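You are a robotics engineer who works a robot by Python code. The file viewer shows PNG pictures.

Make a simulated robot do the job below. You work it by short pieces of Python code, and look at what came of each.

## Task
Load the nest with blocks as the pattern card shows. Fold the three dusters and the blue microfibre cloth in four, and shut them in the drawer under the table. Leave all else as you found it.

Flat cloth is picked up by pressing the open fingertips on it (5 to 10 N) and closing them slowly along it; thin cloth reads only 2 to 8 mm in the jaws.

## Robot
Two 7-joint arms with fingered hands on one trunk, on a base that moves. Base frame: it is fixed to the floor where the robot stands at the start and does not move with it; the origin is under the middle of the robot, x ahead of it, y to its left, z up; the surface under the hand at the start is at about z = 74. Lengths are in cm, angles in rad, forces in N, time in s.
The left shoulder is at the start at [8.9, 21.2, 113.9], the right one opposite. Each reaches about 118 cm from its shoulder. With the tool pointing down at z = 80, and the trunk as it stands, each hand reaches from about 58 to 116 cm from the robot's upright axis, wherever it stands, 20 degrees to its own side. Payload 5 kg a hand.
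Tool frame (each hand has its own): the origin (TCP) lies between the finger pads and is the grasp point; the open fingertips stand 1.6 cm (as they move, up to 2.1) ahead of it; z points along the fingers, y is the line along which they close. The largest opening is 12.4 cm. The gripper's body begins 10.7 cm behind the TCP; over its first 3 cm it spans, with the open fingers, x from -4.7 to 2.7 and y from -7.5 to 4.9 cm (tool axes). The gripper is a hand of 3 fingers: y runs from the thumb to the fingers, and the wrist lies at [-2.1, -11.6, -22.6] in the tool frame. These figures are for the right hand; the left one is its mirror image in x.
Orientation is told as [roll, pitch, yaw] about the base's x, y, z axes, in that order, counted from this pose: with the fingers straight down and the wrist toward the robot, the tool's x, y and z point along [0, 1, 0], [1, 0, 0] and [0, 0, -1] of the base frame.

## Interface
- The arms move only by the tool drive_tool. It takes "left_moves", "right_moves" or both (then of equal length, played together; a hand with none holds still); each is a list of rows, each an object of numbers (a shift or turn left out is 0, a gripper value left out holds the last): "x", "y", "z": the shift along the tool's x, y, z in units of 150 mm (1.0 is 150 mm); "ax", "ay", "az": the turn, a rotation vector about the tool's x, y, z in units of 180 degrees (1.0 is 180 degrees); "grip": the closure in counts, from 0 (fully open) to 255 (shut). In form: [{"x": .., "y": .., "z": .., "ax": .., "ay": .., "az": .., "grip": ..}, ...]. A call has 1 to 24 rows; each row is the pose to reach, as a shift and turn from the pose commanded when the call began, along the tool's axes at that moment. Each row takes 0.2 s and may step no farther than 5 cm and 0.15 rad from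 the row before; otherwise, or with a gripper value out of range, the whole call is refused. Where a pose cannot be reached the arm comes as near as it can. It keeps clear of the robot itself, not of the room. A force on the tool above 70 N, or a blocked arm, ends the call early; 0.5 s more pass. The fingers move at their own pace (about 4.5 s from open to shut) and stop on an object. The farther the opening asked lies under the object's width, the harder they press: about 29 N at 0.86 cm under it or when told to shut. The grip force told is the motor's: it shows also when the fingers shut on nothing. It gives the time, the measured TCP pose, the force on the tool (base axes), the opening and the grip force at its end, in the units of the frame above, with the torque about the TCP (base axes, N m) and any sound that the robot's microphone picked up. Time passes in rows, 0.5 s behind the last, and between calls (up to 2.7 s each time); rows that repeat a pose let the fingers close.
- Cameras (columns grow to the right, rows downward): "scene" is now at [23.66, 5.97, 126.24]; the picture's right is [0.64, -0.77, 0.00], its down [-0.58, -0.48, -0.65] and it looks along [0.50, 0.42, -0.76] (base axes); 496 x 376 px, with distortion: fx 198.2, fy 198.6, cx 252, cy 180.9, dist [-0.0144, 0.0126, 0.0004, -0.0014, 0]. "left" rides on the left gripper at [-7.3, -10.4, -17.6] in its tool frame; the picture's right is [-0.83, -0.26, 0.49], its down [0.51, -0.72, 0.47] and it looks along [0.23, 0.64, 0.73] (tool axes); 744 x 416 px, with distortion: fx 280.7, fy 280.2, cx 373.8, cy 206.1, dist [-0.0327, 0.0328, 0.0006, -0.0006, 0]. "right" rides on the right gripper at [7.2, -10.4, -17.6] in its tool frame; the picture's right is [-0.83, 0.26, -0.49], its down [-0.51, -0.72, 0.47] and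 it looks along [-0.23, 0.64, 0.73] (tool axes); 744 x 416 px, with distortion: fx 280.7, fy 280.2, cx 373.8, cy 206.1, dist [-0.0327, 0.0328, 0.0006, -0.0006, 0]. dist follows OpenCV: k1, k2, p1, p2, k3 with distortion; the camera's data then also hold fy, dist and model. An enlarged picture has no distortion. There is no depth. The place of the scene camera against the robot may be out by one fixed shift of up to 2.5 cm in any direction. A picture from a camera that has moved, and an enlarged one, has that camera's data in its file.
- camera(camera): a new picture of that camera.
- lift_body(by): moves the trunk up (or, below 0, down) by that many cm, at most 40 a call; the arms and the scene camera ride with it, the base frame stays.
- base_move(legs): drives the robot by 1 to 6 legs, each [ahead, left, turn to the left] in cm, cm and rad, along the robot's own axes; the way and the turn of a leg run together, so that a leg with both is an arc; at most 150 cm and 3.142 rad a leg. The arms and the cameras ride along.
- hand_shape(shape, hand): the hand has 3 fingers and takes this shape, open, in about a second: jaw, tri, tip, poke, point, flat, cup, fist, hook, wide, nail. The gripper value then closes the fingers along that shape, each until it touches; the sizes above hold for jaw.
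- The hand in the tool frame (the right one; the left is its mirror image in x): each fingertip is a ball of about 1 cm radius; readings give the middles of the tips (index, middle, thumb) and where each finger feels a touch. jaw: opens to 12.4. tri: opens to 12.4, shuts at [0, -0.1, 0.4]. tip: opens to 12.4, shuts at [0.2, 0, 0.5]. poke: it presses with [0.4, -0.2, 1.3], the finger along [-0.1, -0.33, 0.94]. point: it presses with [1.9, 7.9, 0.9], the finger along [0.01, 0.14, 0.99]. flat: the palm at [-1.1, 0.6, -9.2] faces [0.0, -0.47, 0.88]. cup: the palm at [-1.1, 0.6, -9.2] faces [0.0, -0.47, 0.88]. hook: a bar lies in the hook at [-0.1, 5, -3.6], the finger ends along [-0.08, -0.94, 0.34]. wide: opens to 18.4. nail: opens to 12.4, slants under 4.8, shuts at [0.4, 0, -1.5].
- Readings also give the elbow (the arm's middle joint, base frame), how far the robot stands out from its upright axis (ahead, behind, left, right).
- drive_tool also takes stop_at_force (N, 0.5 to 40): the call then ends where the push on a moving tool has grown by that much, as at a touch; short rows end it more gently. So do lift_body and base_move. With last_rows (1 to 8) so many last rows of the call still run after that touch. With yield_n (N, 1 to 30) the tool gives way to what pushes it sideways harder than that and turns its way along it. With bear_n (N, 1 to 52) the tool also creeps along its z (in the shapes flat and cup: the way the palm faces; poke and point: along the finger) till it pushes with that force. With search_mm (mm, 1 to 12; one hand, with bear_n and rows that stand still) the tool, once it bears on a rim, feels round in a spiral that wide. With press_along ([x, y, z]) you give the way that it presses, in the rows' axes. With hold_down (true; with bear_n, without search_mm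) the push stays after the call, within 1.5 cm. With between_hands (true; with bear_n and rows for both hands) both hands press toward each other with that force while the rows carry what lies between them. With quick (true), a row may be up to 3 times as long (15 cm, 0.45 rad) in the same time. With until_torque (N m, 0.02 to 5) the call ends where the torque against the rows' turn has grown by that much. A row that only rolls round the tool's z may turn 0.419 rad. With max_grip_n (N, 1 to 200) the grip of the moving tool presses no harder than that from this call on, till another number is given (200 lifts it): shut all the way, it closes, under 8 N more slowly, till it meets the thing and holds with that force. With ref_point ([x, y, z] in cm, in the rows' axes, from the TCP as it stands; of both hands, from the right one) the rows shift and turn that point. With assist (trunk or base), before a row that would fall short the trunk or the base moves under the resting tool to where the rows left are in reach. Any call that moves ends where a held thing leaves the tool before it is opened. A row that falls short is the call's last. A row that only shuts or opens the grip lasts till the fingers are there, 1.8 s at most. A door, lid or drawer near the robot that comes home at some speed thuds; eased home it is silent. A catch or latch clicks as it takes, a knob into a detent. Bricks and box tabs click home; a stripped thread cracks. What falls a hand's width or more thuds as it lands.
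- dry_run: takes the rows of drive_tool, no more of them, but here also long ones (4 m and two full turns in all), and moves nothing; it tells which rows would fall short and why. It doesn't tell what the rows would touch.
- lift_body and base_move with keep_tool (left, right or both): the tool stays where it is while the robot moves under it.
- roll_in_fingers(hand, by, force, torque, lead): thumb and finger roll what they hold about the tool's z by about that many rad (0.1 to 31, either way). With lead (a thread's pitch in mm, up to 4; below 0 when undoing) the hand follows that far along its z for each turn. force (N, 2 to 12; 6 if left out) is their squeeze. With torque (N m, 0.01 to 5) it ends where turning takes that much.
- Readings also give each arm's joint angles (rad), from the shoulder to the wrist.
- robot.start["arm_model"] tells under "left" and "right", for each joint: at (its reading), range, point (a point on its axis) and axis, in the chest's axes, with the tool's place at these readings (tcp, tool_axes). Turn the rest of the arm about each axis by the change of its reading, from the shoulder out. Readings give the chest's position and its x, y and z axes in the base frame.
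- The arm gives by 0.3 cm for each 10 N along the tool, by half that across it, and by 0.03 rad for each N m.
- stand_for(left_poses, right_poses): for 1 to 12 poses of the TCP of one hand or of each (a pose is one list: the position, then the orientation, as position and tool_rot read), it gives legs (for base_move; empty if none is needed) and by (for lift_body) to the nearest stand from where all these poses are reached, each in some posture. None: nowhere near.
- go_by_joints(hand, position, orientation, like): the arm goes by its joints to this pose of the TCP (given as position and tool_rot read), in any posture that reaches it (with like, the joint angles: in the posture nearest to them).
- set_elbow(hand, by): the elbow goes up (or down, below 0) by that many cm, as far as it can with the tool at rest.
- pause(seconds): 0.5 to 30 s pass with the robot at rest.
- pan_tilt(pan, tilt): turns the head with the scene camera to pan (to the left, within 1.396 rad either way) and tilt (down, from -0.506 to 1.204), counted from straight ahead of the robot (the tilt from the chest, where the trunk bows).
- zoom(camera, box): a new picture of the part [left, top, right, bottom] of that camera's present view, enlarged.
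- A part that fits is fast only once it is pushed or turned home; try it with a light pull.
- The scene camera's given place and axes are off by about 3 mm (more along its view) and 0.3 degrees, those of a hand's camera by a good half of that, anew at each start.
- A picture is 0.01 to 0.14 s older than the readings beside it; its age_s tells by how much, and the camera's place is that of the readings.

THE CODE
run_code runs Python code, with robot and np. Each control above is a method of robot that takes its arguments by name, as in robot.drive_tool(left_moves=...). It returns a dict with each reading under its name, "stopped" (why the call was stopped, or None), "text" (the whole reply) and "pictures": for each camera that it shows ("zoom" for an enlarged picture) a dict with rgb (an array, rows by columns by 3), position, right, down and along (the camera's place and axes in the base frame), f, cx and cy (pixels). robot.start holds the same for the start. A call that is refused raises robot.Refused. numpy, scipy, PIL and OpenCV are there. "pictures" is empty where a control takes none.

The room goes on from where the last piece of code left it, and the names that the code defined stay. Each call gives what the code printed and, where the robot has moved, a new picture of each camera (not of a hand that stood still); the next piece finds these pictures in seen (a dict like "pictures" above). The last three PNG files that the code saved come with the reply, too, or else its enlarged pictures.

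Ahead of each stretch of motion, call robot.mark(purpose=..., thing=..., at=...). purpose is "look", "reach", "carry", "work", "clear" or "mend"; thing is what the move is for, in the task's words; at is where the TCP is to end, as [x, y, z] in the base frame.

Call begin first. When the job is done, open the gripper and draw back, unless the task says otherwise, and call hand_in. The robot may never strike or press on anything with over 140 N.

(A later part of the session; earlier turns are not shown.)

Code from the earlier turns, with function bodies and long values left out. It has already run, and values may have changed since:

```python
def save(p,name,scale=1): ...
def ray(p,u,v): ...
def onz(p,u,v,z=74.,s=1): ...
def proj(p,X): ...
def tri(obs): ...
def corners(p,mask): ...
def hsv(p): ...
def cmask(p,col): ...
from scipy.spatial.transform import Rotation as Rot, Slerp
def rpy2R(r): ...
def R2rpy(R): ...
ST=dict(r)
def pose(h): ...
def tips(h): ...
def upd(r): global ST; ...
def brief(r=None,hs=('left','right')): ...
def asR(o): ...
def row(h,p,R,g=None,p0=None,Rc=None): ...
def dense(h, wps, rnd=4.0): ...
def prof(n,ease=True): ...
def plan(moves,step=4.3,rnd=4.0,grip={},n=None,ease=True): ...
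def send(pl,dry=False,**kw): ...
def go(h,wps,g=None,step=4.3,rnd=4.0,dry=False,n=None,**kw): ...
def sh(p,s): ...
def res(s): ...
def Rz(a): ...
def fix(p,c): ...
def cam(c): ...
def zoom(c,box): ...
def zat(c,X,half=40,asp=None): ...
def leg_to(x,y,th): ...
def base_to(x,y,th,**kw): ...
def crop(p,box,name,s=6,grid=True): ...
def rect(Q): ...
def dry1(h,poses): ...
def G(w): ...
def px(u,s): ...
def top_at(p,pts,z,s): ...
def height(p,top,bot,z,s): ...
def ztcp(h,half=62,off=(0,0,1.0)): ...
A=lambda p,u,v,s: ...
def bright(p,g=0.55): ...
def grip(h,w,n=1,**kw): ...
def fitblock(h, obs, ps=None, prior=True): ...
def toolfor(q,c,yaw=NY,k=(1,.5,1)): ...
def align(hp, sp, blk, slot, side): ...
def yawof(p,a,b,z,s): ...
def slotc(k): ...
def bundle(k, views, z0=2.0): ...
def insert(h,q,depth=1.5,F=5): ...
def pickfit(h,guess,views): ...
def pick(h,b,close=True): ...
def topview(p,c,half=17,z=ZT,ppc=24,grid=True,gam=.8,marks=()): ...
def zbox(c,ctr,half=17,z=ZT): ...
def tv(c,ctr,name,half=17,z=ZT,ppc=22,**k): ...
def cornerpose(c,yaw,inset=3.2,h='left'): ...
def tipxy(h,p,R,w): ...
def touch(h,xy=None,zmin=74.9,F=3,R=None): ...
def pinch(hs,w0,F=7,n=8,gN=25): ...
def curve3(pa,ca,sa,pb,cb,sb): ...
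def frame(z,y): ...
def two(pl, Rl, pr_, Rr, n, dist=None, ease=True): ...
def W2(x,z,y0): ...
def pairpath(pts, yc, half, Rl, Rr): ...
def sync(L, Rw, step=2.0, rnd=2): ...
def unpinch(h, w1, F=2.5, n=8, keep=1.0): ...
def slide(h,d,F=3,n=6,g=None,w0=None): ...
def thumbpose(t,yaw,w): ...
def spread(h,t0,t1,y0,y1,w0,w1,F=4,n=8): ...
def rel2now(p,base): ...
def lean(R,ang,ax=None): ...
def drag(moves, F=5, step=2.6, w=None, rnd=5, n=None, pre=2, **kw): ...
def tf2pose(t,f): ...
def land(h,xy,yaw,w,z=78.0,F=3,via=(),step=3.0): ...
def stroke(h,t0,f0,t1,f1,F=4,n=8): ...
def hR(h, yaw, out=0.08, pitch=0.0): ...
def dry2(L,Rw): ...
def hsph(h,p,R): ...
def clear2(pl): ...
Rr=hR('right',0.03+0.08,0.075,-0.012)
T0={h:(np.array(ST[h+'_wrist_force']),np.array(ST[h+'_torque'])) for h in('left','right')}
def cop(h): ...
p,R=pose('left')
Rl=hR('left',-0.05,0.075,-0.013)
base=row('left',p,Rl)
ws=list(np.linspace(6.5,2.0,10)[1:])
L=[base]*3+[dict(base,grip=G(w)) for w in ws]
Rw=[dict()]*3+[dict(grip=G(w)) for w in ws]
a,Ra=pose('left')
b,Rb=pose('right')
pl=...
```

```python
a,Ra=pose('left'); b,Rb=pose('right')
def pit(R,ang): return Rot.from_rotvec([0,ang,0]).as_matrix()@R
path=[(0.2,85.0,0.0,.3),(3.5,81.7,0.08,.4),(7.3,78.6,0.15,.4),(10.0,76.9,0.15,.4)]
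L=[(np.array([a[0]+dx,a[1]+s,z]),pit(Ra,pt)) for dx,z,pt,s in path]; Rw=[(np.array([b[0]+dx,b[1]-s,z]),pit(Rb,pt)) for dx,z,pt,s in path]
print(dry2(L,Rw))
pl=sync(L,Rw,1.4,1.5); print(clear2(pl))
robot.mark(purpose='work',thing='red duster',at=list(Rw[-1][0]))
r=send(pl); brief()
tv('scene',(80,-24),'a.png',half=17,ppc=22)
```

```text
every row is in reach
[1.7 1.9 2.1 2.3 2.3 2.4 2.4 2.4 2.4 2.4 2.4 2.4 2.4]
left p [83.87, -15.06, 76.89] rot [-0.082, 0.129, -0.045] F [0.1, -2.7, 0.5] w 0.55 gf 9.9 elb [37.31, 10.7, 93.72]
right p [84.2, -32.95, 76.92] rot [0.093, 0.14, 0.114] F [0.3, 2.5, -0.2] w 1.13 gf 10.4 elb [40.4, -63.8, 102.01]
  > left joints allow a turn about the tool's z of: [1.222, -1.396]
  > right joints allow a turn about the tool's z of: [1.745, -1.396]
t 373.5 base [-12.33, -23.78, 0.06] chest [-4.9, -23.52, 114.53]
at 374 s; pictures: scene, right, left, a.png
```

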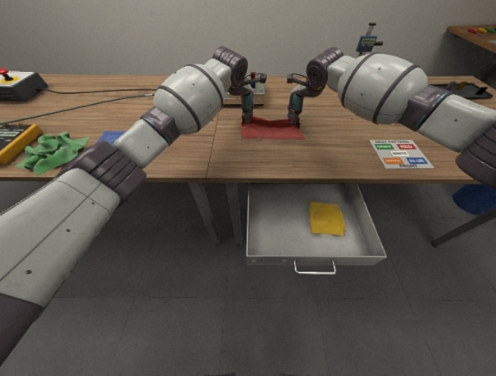

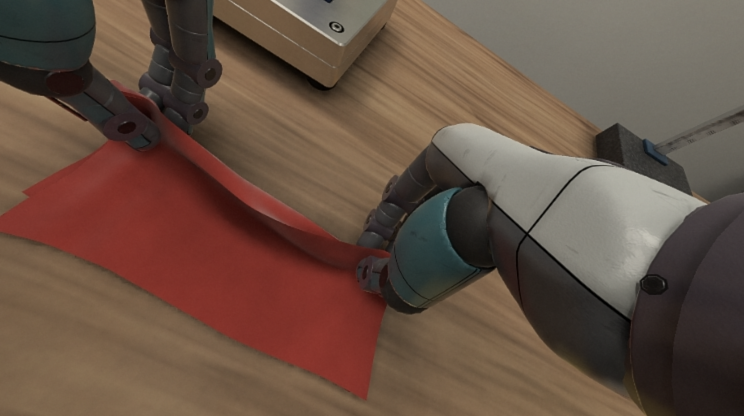

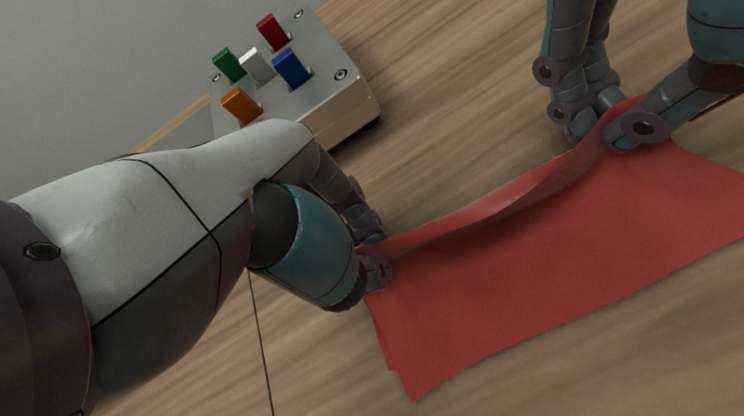

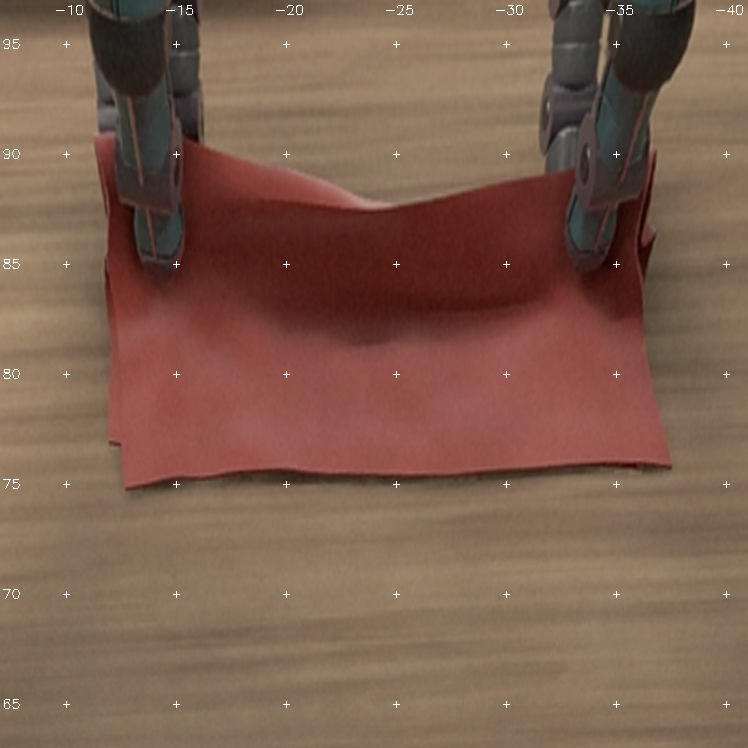

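```python
robot.mark(purpose='clear',thing='red duster',at=[88.8,-32.6,76.5])
out={}
for h,sg in (('left',1),('right',-1)):
    p,R=pose(h); R1=hR(h,0.03-sg*0.08,0.075,0.0); S=Slerp([0,1],Rot.from_matrix([R,R1])); rows=[]; w0=1.0
    for s in np.linspace(0,1,10)[1:]:
        w=w0+(5.5-w0)*s
        rows.append((np.array([p[0]+(w-w0)/2+2.4*s**1.5,p[1]-sg*0.3*min(1,3*s),p[2]+(76.5-p[2])*min(1,2*s)]),S(s).as_matrix(),G(w)))
    out[h]=rows
print(clear2(out))
r=send(out); brief()
tv('scene',(80,-24),'a.png',half=17,ppc=22)
```

```text
[2.1 1.9 1.7 1.7 1.7 1.7 1.7 1.7 1.7]
left p [88.54, -15.3, 76.47] rot [-0.076, 0.001, -0.054] F [0.1, 0.1, 0.3] w 5.19 gf 0.0 elb [37.9, 8.92, 93.8]
right p [88.86, -32.66, 76.49] rot [0.077, -0.004, 0.112] F [0.5, 0.1, 0.0] w 5.23 gf 0.0 elb [40.82, -62.2, 101.11]
  > left joints allow a turn about the tool's z of: [1.047, -1.396]
  > right joints allow a turn about the tool's z of: [1.571, -1.222]
t 375.9 base [-12.33, -23.78, 0.06] chest [-4.89, -23.52, 114.53]
at 376 s; pictures: scene, right, left, a.png
```

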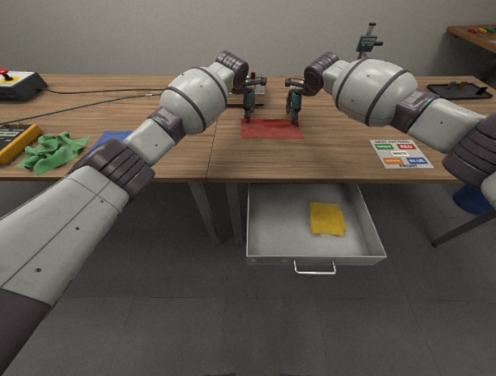

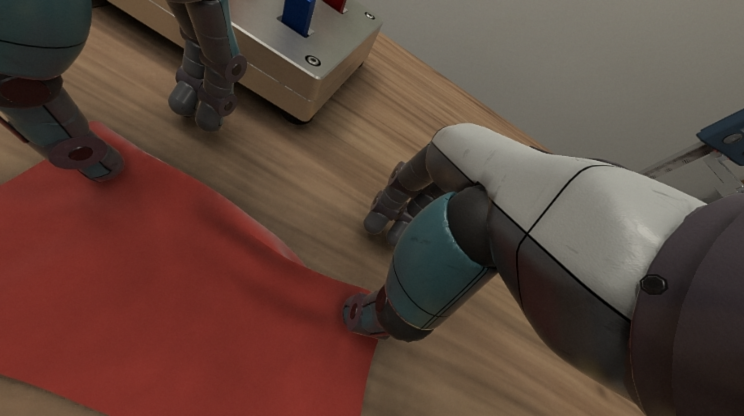

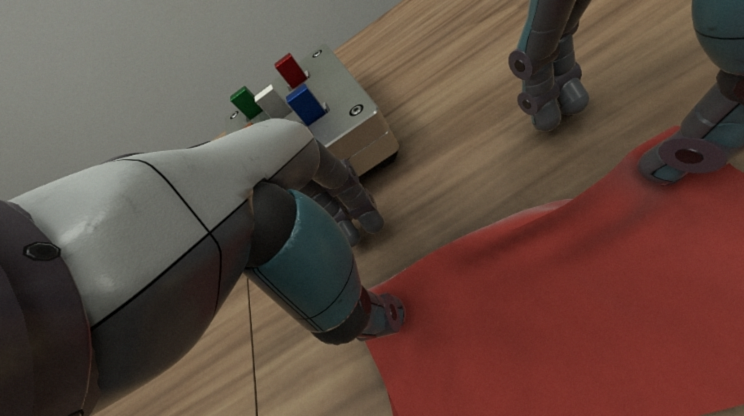

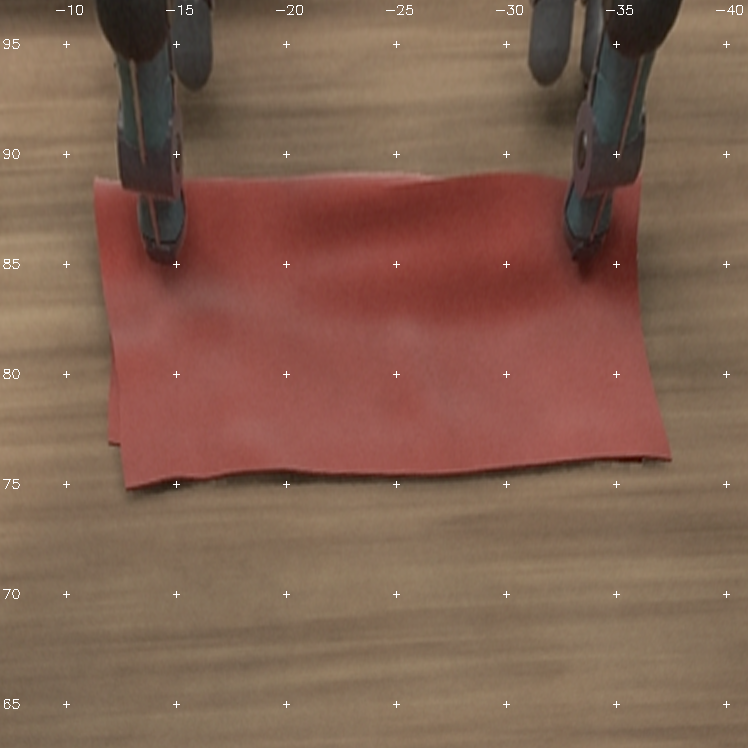

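```python
a,Ra=pose('left'); b,Rb=pose('right')
R2=rpy2R([0,-0.005,1.586])
print(dry1('right',[(b+[-1,0,4],Rb),((83,-27,82),[0,0,0.9]),((81.5,-24.3,79),R2),((81.5,-24.3,75.8),R2),((80,-24.3,89),R2),((50,-36,88),R2),((50,-37,68),R2)]))
pl=plan({'left':[(a+[-1,0.5,4],None),((72,2,86),hR('left',-0.2,0)),((62,8,88),hR('left',-0.2,0))],'right':[(b+[-1,0,4],None),((83,-27,82),[0,0,0.9]),((81.5,-24.3,79),R2)]},4.3,3)
print(clear2(pl)); assert clear2(pl).min()>0.5
pl['right']=[(x,y,None if i<2 else G(8)) for i,(x,y,_) in enumerate(pl['right'])]
robot.mark(purpose='reach',thing='red duster',at=[81.5,-24.3,79])
r=send(pl); brief(); print(tips('right'))
tv('scene',(81,-24),'a.png',half=15,ppc=22)
tv('right',(81,-24),'b.png',half=15,ppc=22)
save(zat('left',(81,-24,75),70),'c.png',1.3)
```

```text
every row is in reach
[ 2.1  3.2  5.7  8.4 11.3 13.7 14.6 15.8 17.4 19.1 20.8 22.6 24.2 25. ]
left p [61.96, 8.0, 87.96] rot [-0.004, -0.002, -0.204] F [0.0, -0.2, 0.3] w 5.26 gf 0.1 elb [16.9, 37.39, 97.11]
right p [81.55, -24.32, 78.98] rot [-0.002, -0.002, 1.58] F [0.7, 0.2, -0.2] w 7.96 gf 0.1 elb [43.39, -54.22, 101.5]
  > left joints allow a turn about the tool's z of: [3.491, -2.443]
  > right joints allow a turn about the tool's z of: [3.491, -0.349]
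t 379.1 base [-12.32, -23.78, 0.06] chest [-4.9, -23.52, 114.51]
[[ 80.626 -19.457  78.538]
 [ 82.964 -19.246  78.503]
 [ 81.568 -29.419  78.6  ]]
at 379 s; pictures: scene, right, left, a.png, b.png, c.png
```

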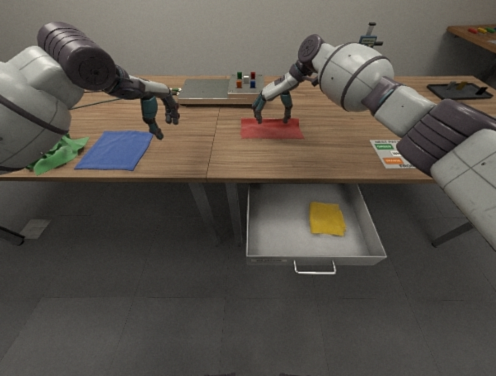

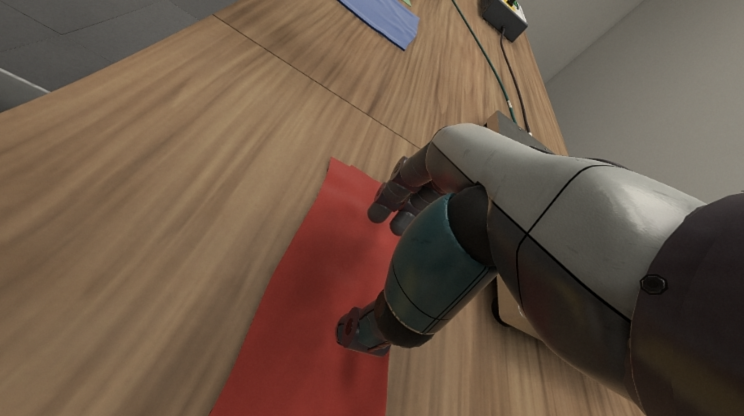

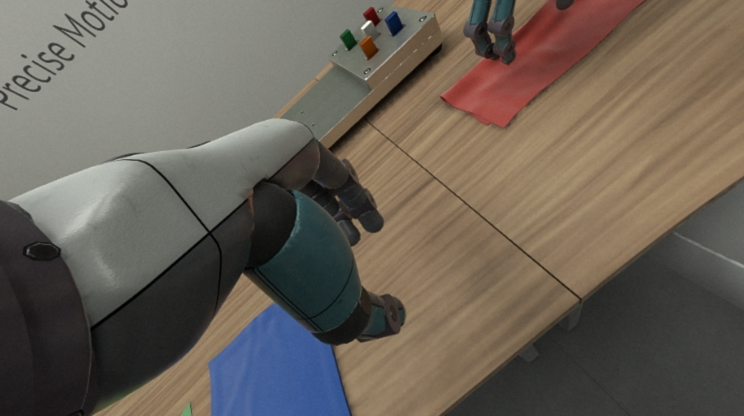

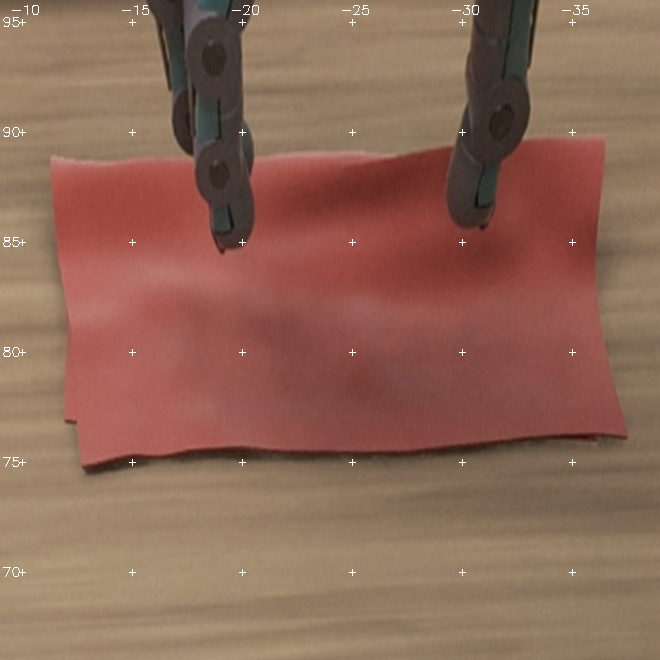

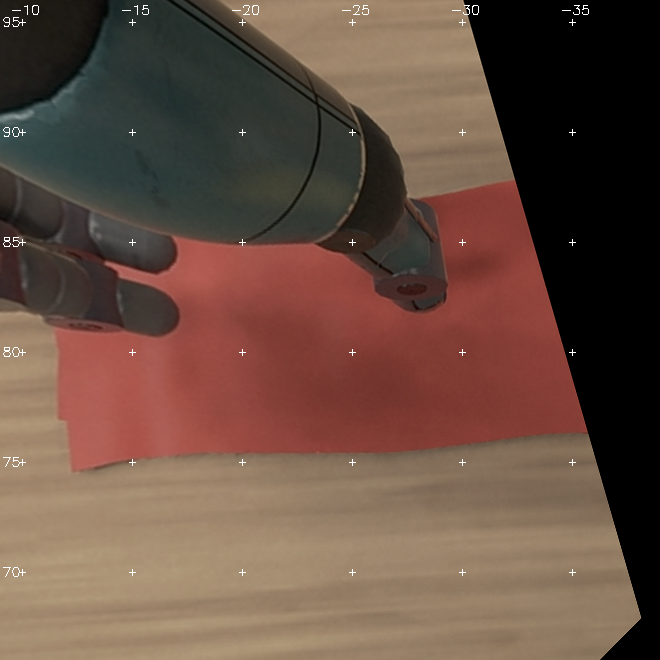

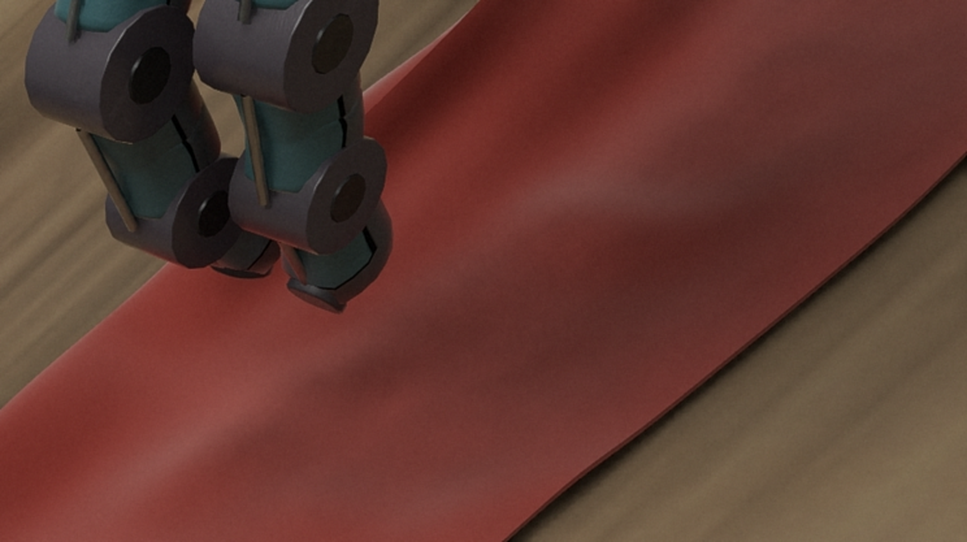

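```python
robot.mark(purpose='work',thing='red duster',at=[82.2,-24.2,75.9])
R2=rpy2R([0,-0.008,1.59])
r=go('right',[((82.2,-24.2,77.6),R2),((82.2,-24.2,76.25),R2)],step=1.2,rnd=.8)
T0={h:(np.array(ST[h+'_wrist_force']),np.array(ST[h+'_torque'])) for h in('left','right')}
r=upd(robot.drive_tool(right_moves=[dict()]*4,bear_n=6)); brief(hs=['right']); print(tips('right'),cop('right'))
c=cop('right')[0]
if abs(c[1])<3.2:
    r=upd(robot.drive_tool(right_moves=[dict()]+[dict(grip=G(w)) for w in np.linspace(8,1.9,12)[1:]],bear_n=6,max_grip_n=10)); brief(hs=['right'])
tv('scene',(81,-24),'a.png',half=15,ppc=22)
save(zat('left',(81,-24,76),70),'c.png',1.3)
```

```text
right p [82.21, -24.13, 75.78] rot [-0.003, -0.014, 1.588] F [0.4, -0.2, 6.4] w 8.0 gf 0.0 elb [43.49, -52.5, 100.69]
  > left_mean force: [0.3, -0.04, 0.34]
  > right_mean force: [0.8, 0.06, 1.57]
  > right joints allow a turn about the tool's z of: [3.316, -0.175]
t 381.1 base [-12.33, -23.78, 0.06] chest [-4.99, -23.5, 114.59]
[[ 81.248 -19.27   75.396]
 [ 83.608 -19.249  75.342]
 [ 82.269 -29.224  75.339]] (array([1.6, 1.8]), np.float64(6.2))
right p [82.23, -24.15, 75.62] rot [-0.004, -0.012, 1.588] F [0.3, 0.5, 5.2] w 2.54 gf 10.1 elb [43.5, -52.38, 100.59]
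  > left_mean force: [0.27, -0.07, 0.27]
  > right_mean force: [0.44, 0.01, 5.51]
  > right joints allow a turn about the tool's z of: [3.316, -0.175]
t 384.3 base [-12.32, -23.78, 0.06] chest [-4.97, -23.49, 114.58]
at 384 s; pictures: scene, right, a.png, c.png
```

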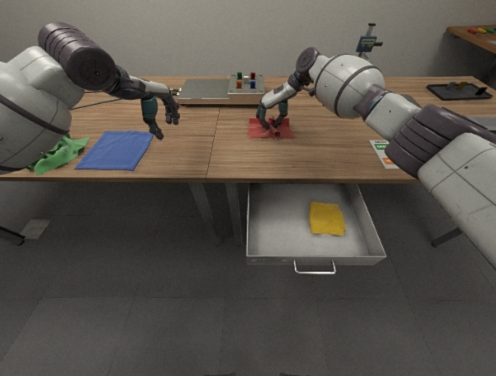

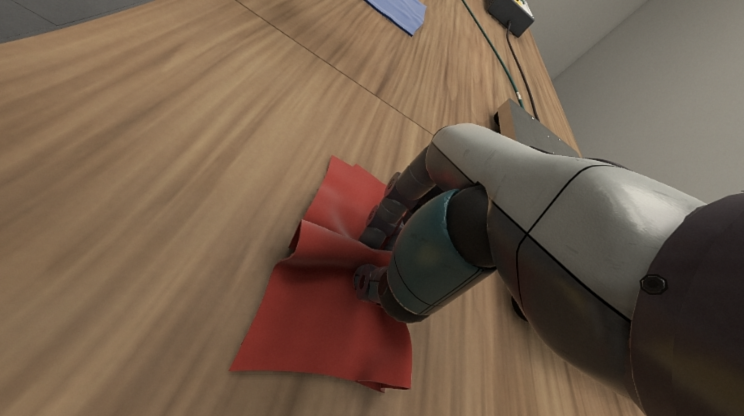

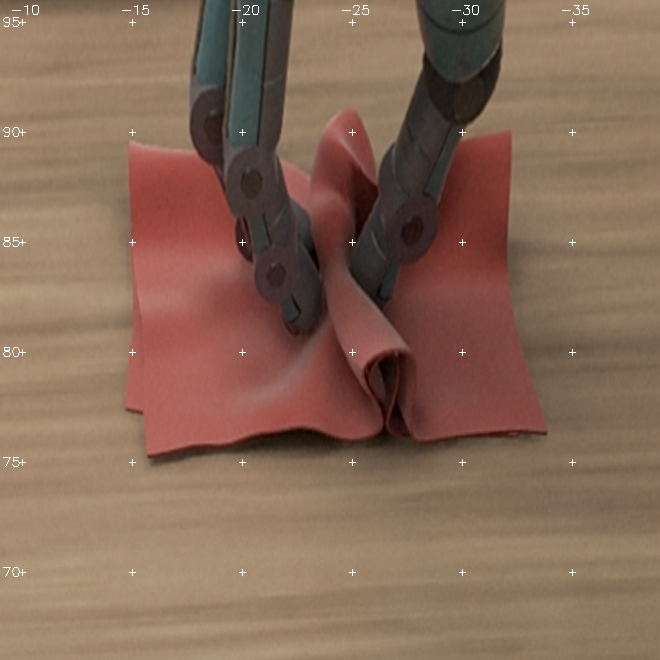

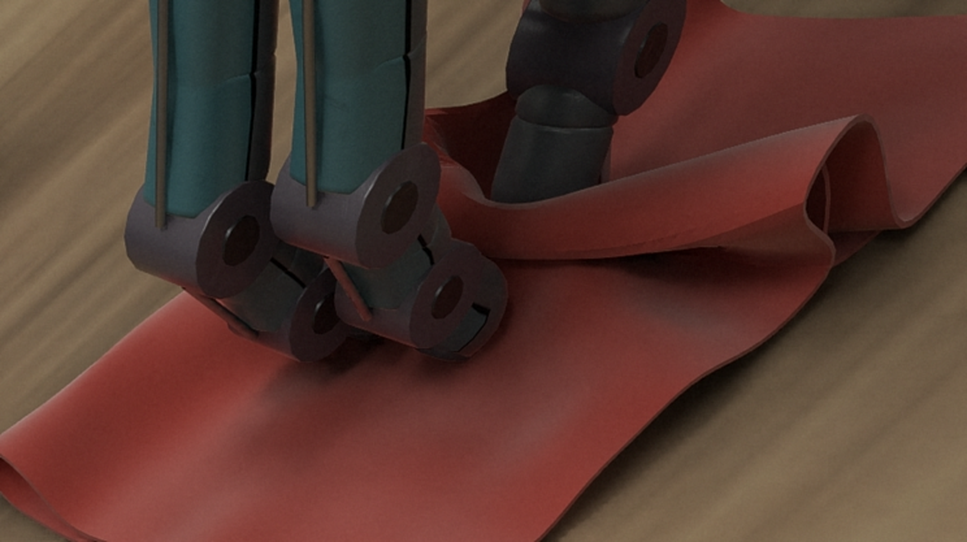

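```python
r=upd(robot.drive_tool(right_moves=[dict(grip=255.)]*4,bear_n=3,max_grip_n=11)); brief(hs=['right'])
robot.mark(purpose='carry',thing='red duster',at=[72,-27,89])
b,Rb=pose('right')
r=go('right',[(b+[0,0,4],None),(b+[-1.5,0,11],None),((72,-27,89),[0,0,1.626])],step=2.0,rnd=2.5); brief(hs=['right'])
p,_=pose('right')
save(zat('scene',p+[0,0,-4],36),'a.png',1.6)
save(zat('left',p+[0,0,-4],90),'c.png',1.3)
```

```text
right p [82.25, -24.09, 75.69] rot [-0.002, -0.012, 1.588] F [1.1, 0.7, 3.1] w 1.21 gf 11.1 elb [43.5, -52.38, 100.59]
  > left_mean force: [0.2, -0.09, 0.29]
  > right_mean force: [0.81, 0.38, 4.08]
  > right joints allow a turn about the tool's z of: [3.316, -0.349]
t 385.8 base [-12.33, -23.78, 0.06] chest [-4.95, -23.49, 114.58]
right p [72.01, -27.06, 88.92] rot [0.005, 0.002, 1.632] F [0.8, 0.3, -0.4] w 1.21 gf 11.3 elb [40.29, -65.01, 103.8]
  > right joints allow a turn about the tool's z of: [3.84, -2.094]
t 388.8 base [-12.33, -23.78, 0.06] chest [-4.92, -23.5, 114.6]
at 390 s; pictures: scene, right, a.png, c.png
```

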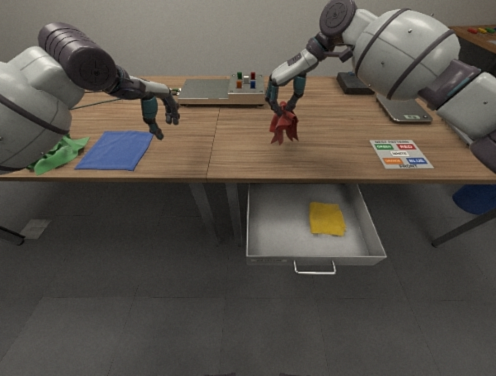

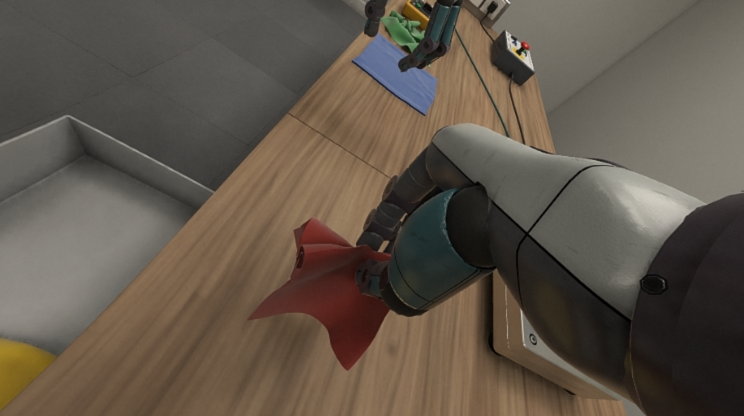

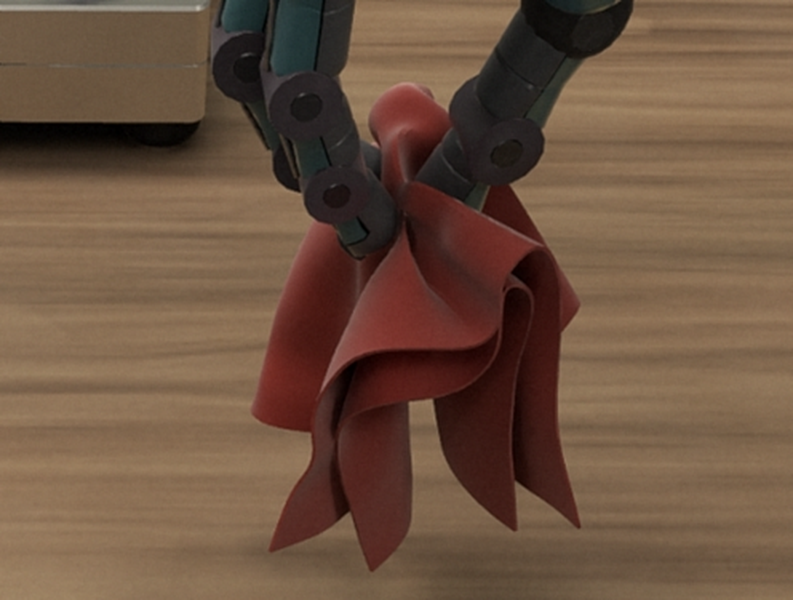

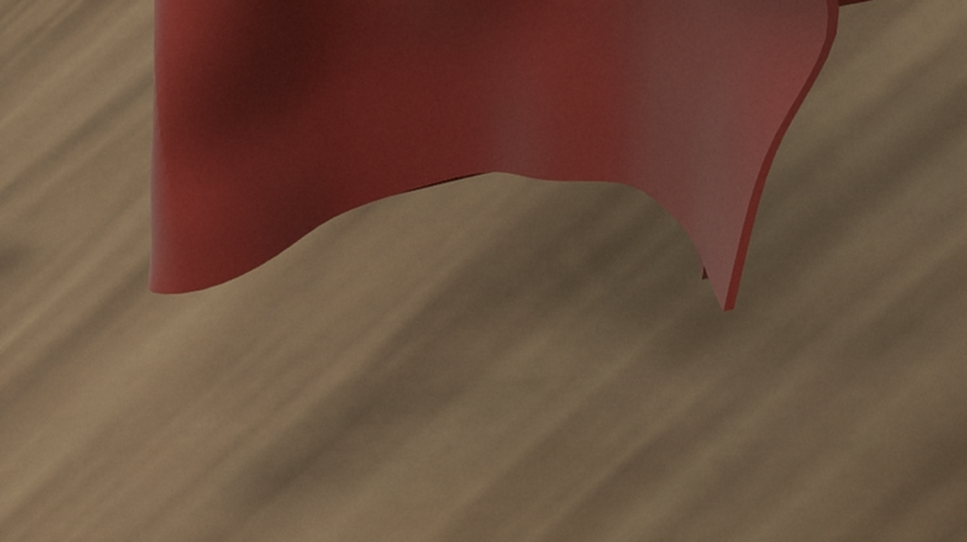

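```python
def RD(pt,ln): return lean(rpy2R([0,pt,1.626]),-ln,[-0.055,1,0])
w1=[((55,-36,89),RD(0,0)),((48.3,-40,84),RD(0,0)),((48.5,-40.5,72),RD(0,0.02))]
w2=[((50.2,-39.2,68),RD(0.05,.06)),((51,-35,65.5),RD(0.2,.13)),((51.4,-31.2,62.6),RD(0.35,.18)),((51.5,-28.7,60.4),RD(0.35,.2))]
print(dry1('right',w1+w2))
robot.mark(purpose='carry',thing='red duster',at=[51.5,-28.7,60.4])
r=go('right',w1,step=3.2,rnd=4); brief(hs=['right'])
if not r['stopped']:
    r=go('right',w2,step=1.5,rnd=2,stop_at_force=6); brief(hs=['right'])
print(tips('right'))
save(zat('scene',(50,-34,59),45),'a.png',1.6)
save(zat('right',(51,-34,59),170),'b.png',1.3)
```

```text
every row is in reach
right p [48.47, -40.44, 72.04] rot [-0.019, 0.003, 1.623] F [0.7, 0.1, -0.1] w 1.21 gf 11.0 elb [20.9, -84.3, 99.5]
  > right joints allow a turn about the tool's z of: [3.142, -2.793]
t 392.8 base [-12.33, -23.78, 0.06] chest [-4.95, -23.51, 114.62]
right p [51.5, -28.7, 60.38] rot [-0.215, 0.344, 1.555] F [1.0, 0.1, 0.0] w 1.09 gf 11.3 elb [30.59, -72.0, 91.5]
  > right joints allow a turn about the tool's z of: [3.491, -3.142]
t 400.3 base [-12.33, -23.78, 0.06] chest [-4.93, -23.51, 114.59]
[[ 50.693 -27.643  59.38 ]
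 [ 53.091 -27.671  59.911]
 [ 51.532 -29.748  60.571]]
at 400 s; pictures: scene, right, a.png, b.png
```

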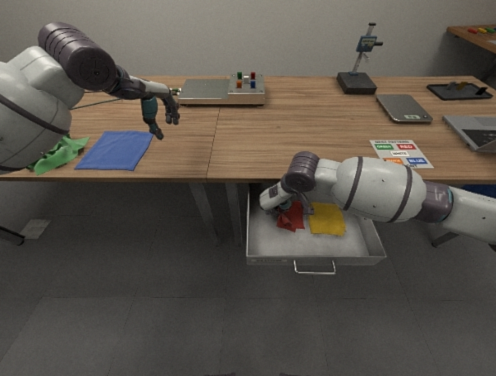

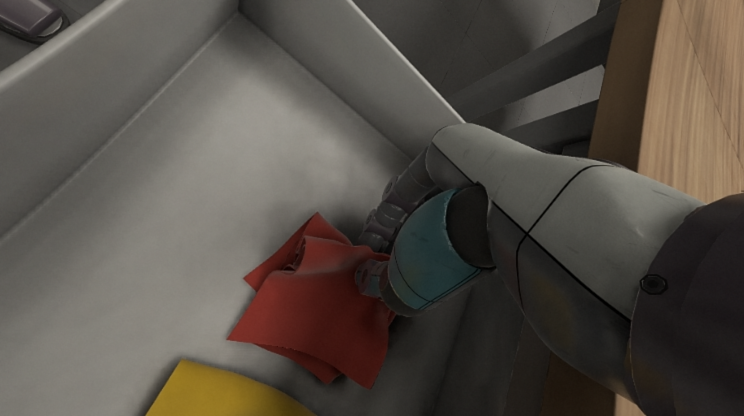

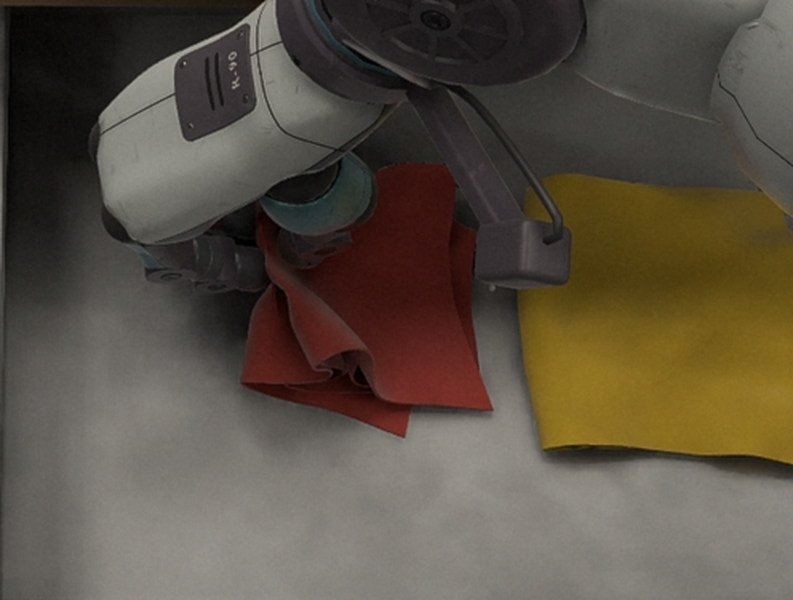

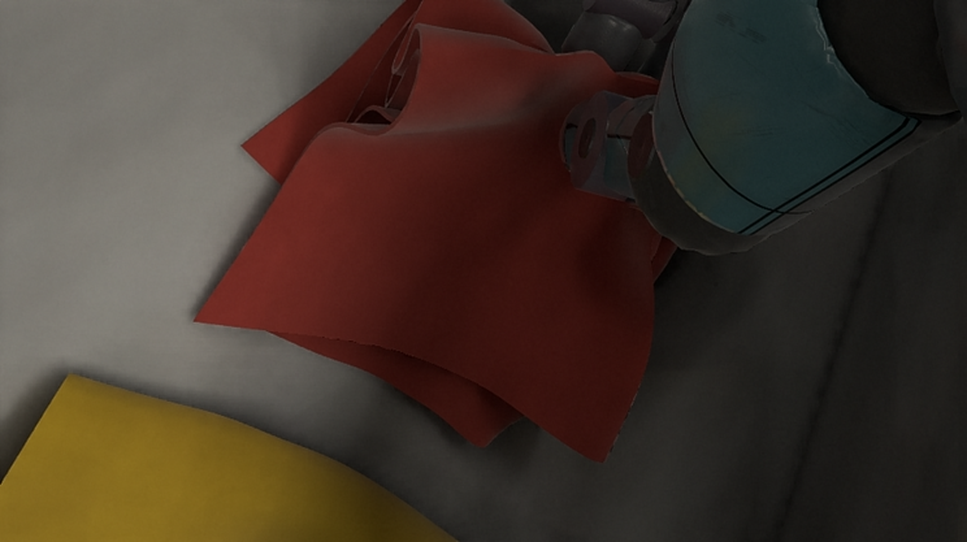

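```python
save(zat('scene',(47.5,-31,59),20),'a.png',2)
save(zat('right',(47.5,-30,59),70),'b.png',1.3)
tv('scene',(49,-32),'c.png',half=12,z=57.5,ppc=30)
```

```text
at 400 s; pictures: a.png, b.png, c.png
```

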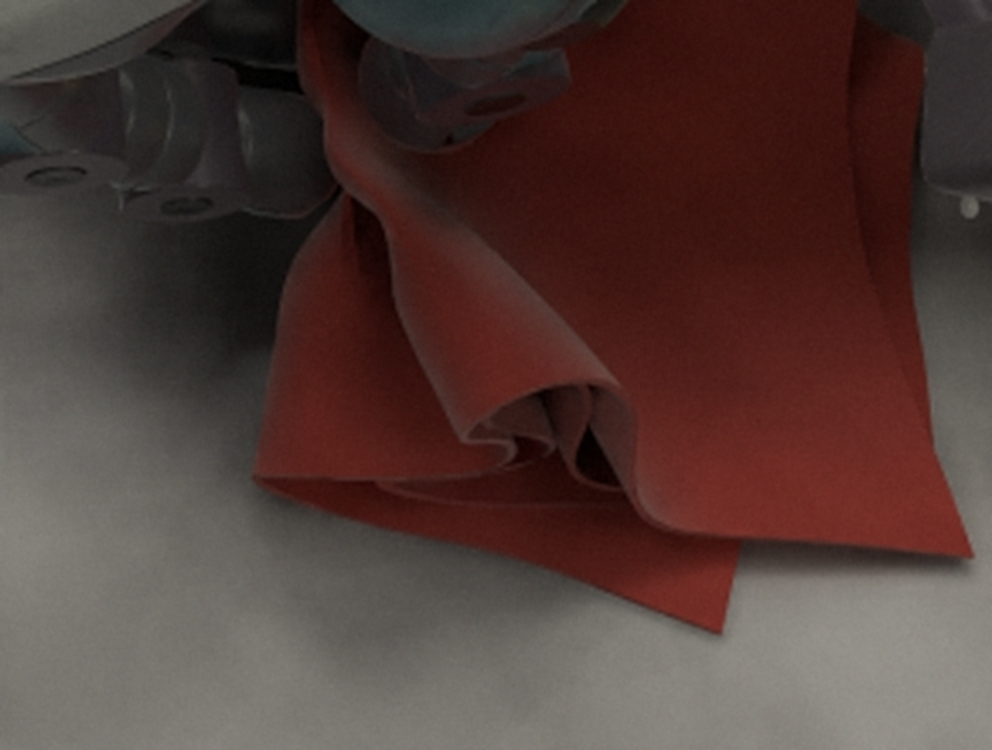

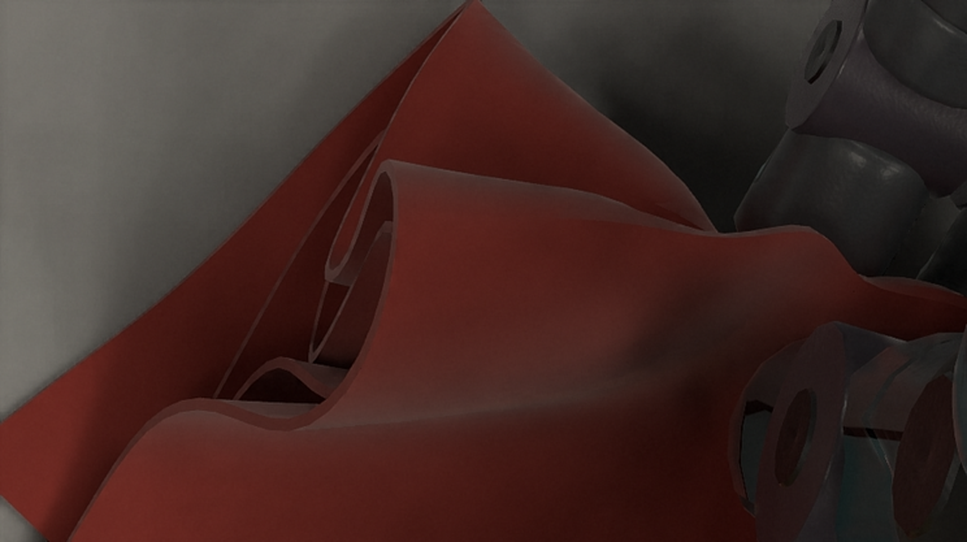

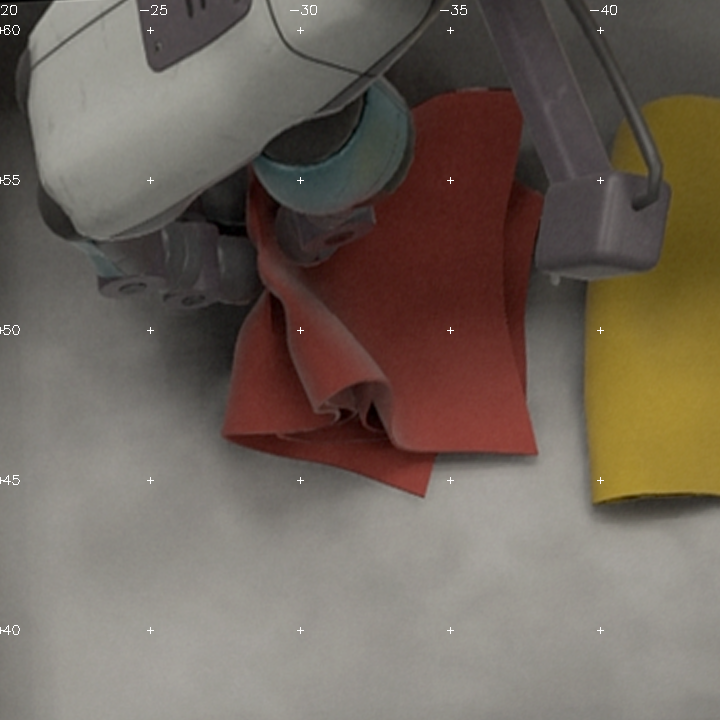

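```python
robot.mark(purpose='clear',thing='red duster',at=[51.2,-25.4,59.7])
p,R=pose('right'); R1=RD(0,0.16)
S=Slerp([0,1],Rot.from_matrix([R,R1])); rows=[]
for s in np.linspace(0,1,10)[1:]:
    w=1.2+(5.0-1.2)*s
    rows.append((p+np.array([-0.3*s,(w-1.2)/2+1.4*s,-0.6*s]),S(s).as_matrix(),G(w)))
r=send({'right':rows},stop_at_force=5); brief(hs=['right']); print(tips('right'))
save(zat('scene',(49,-30,59),28),'a.png',2)
save(zat('right',(48,-30,59),110),'b.png',1.3)
```

```text
right p [51.27, -25.39, 59.86] rot [-0.157, 0.0, 1.625] F [0.4, -0.1, 0.0] w 4.91 gf 0.1 elb [27.51, -74.22, 89.99]
  > right joints allow a turn about the tool's z of: [3.491, -3.316]
t 402.6 base [-12.33, -23.78, 0.06] chest [-4.93, -23.51, 114.59]
[[ 50.263 -21.899  59.194]
 [ 52.623 -21.751  59.609]
 [ 51.545 -28.98   59.549]]
at 403 s; pictures: scene, right, a.png, b.png
```

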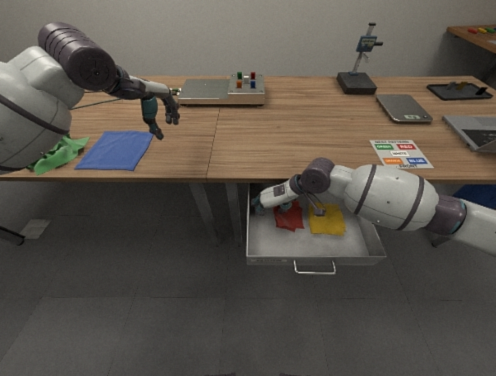

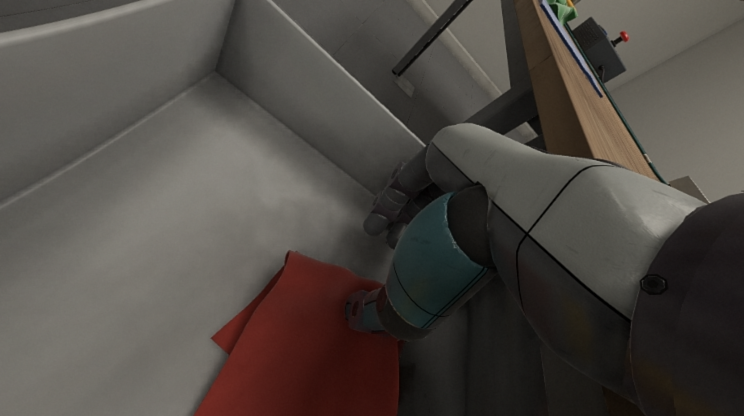

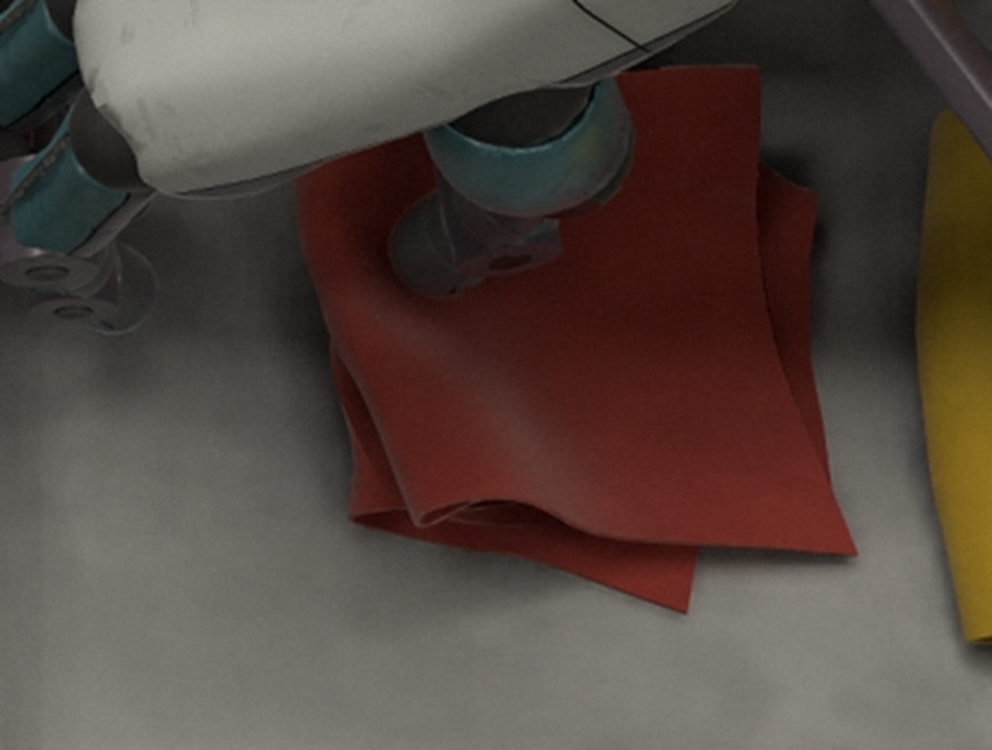

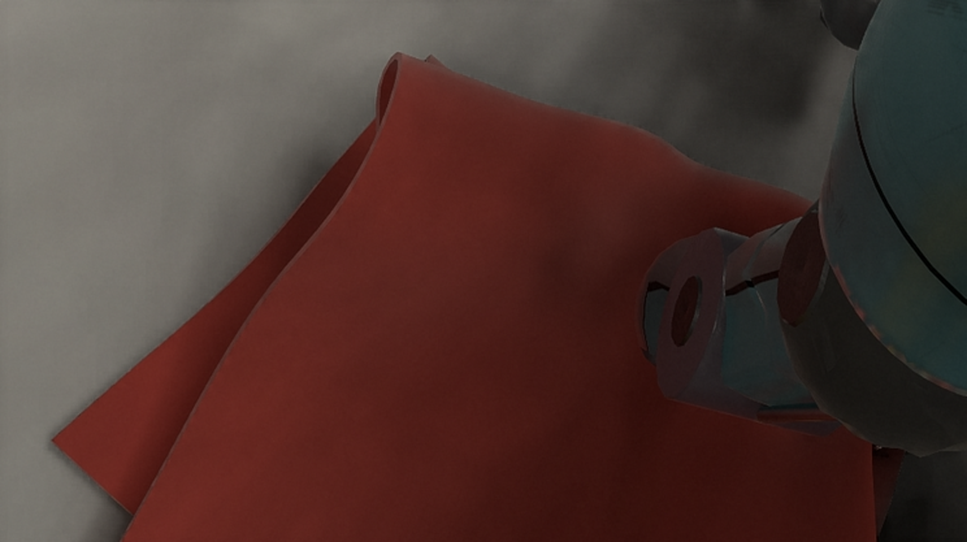

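```python
robot.mark(purpose='clear',thing='red duster',at=[46,-30,68])
p,R=pose('right')
r=go('right',[(p+[-0.6,-0.3,3.5],None),((46.5,-30,67.5),RD(0,0.0))],step=2.5,rnd=2); brief(hs=['right'])
save(zat('scene',(50,-31,58),26),'a.png',2)
save(zat('right',(50,-31,58),110),'b.png',1.3)
tv('right',(50,-32),'c.png',half=11,z=57.5,ppc=30)
```

```text
right p [46.43, -30.02, 67.46] rot [-0.007, -0.005, 1.625] F [0.5, 0.2, -0.2] w 4.95 gf 0.1 elb [25.61, -78.91, 94.59]
  > right joints allow a turn about the tool's z of: [2.094, -2.967]
t 404.1 base [-12.33, -23.78, 0.06] chest [-4.94, -23.52, 114.59]
at 404 s; pictures: scene, right, a.png, b.png, c.png
```

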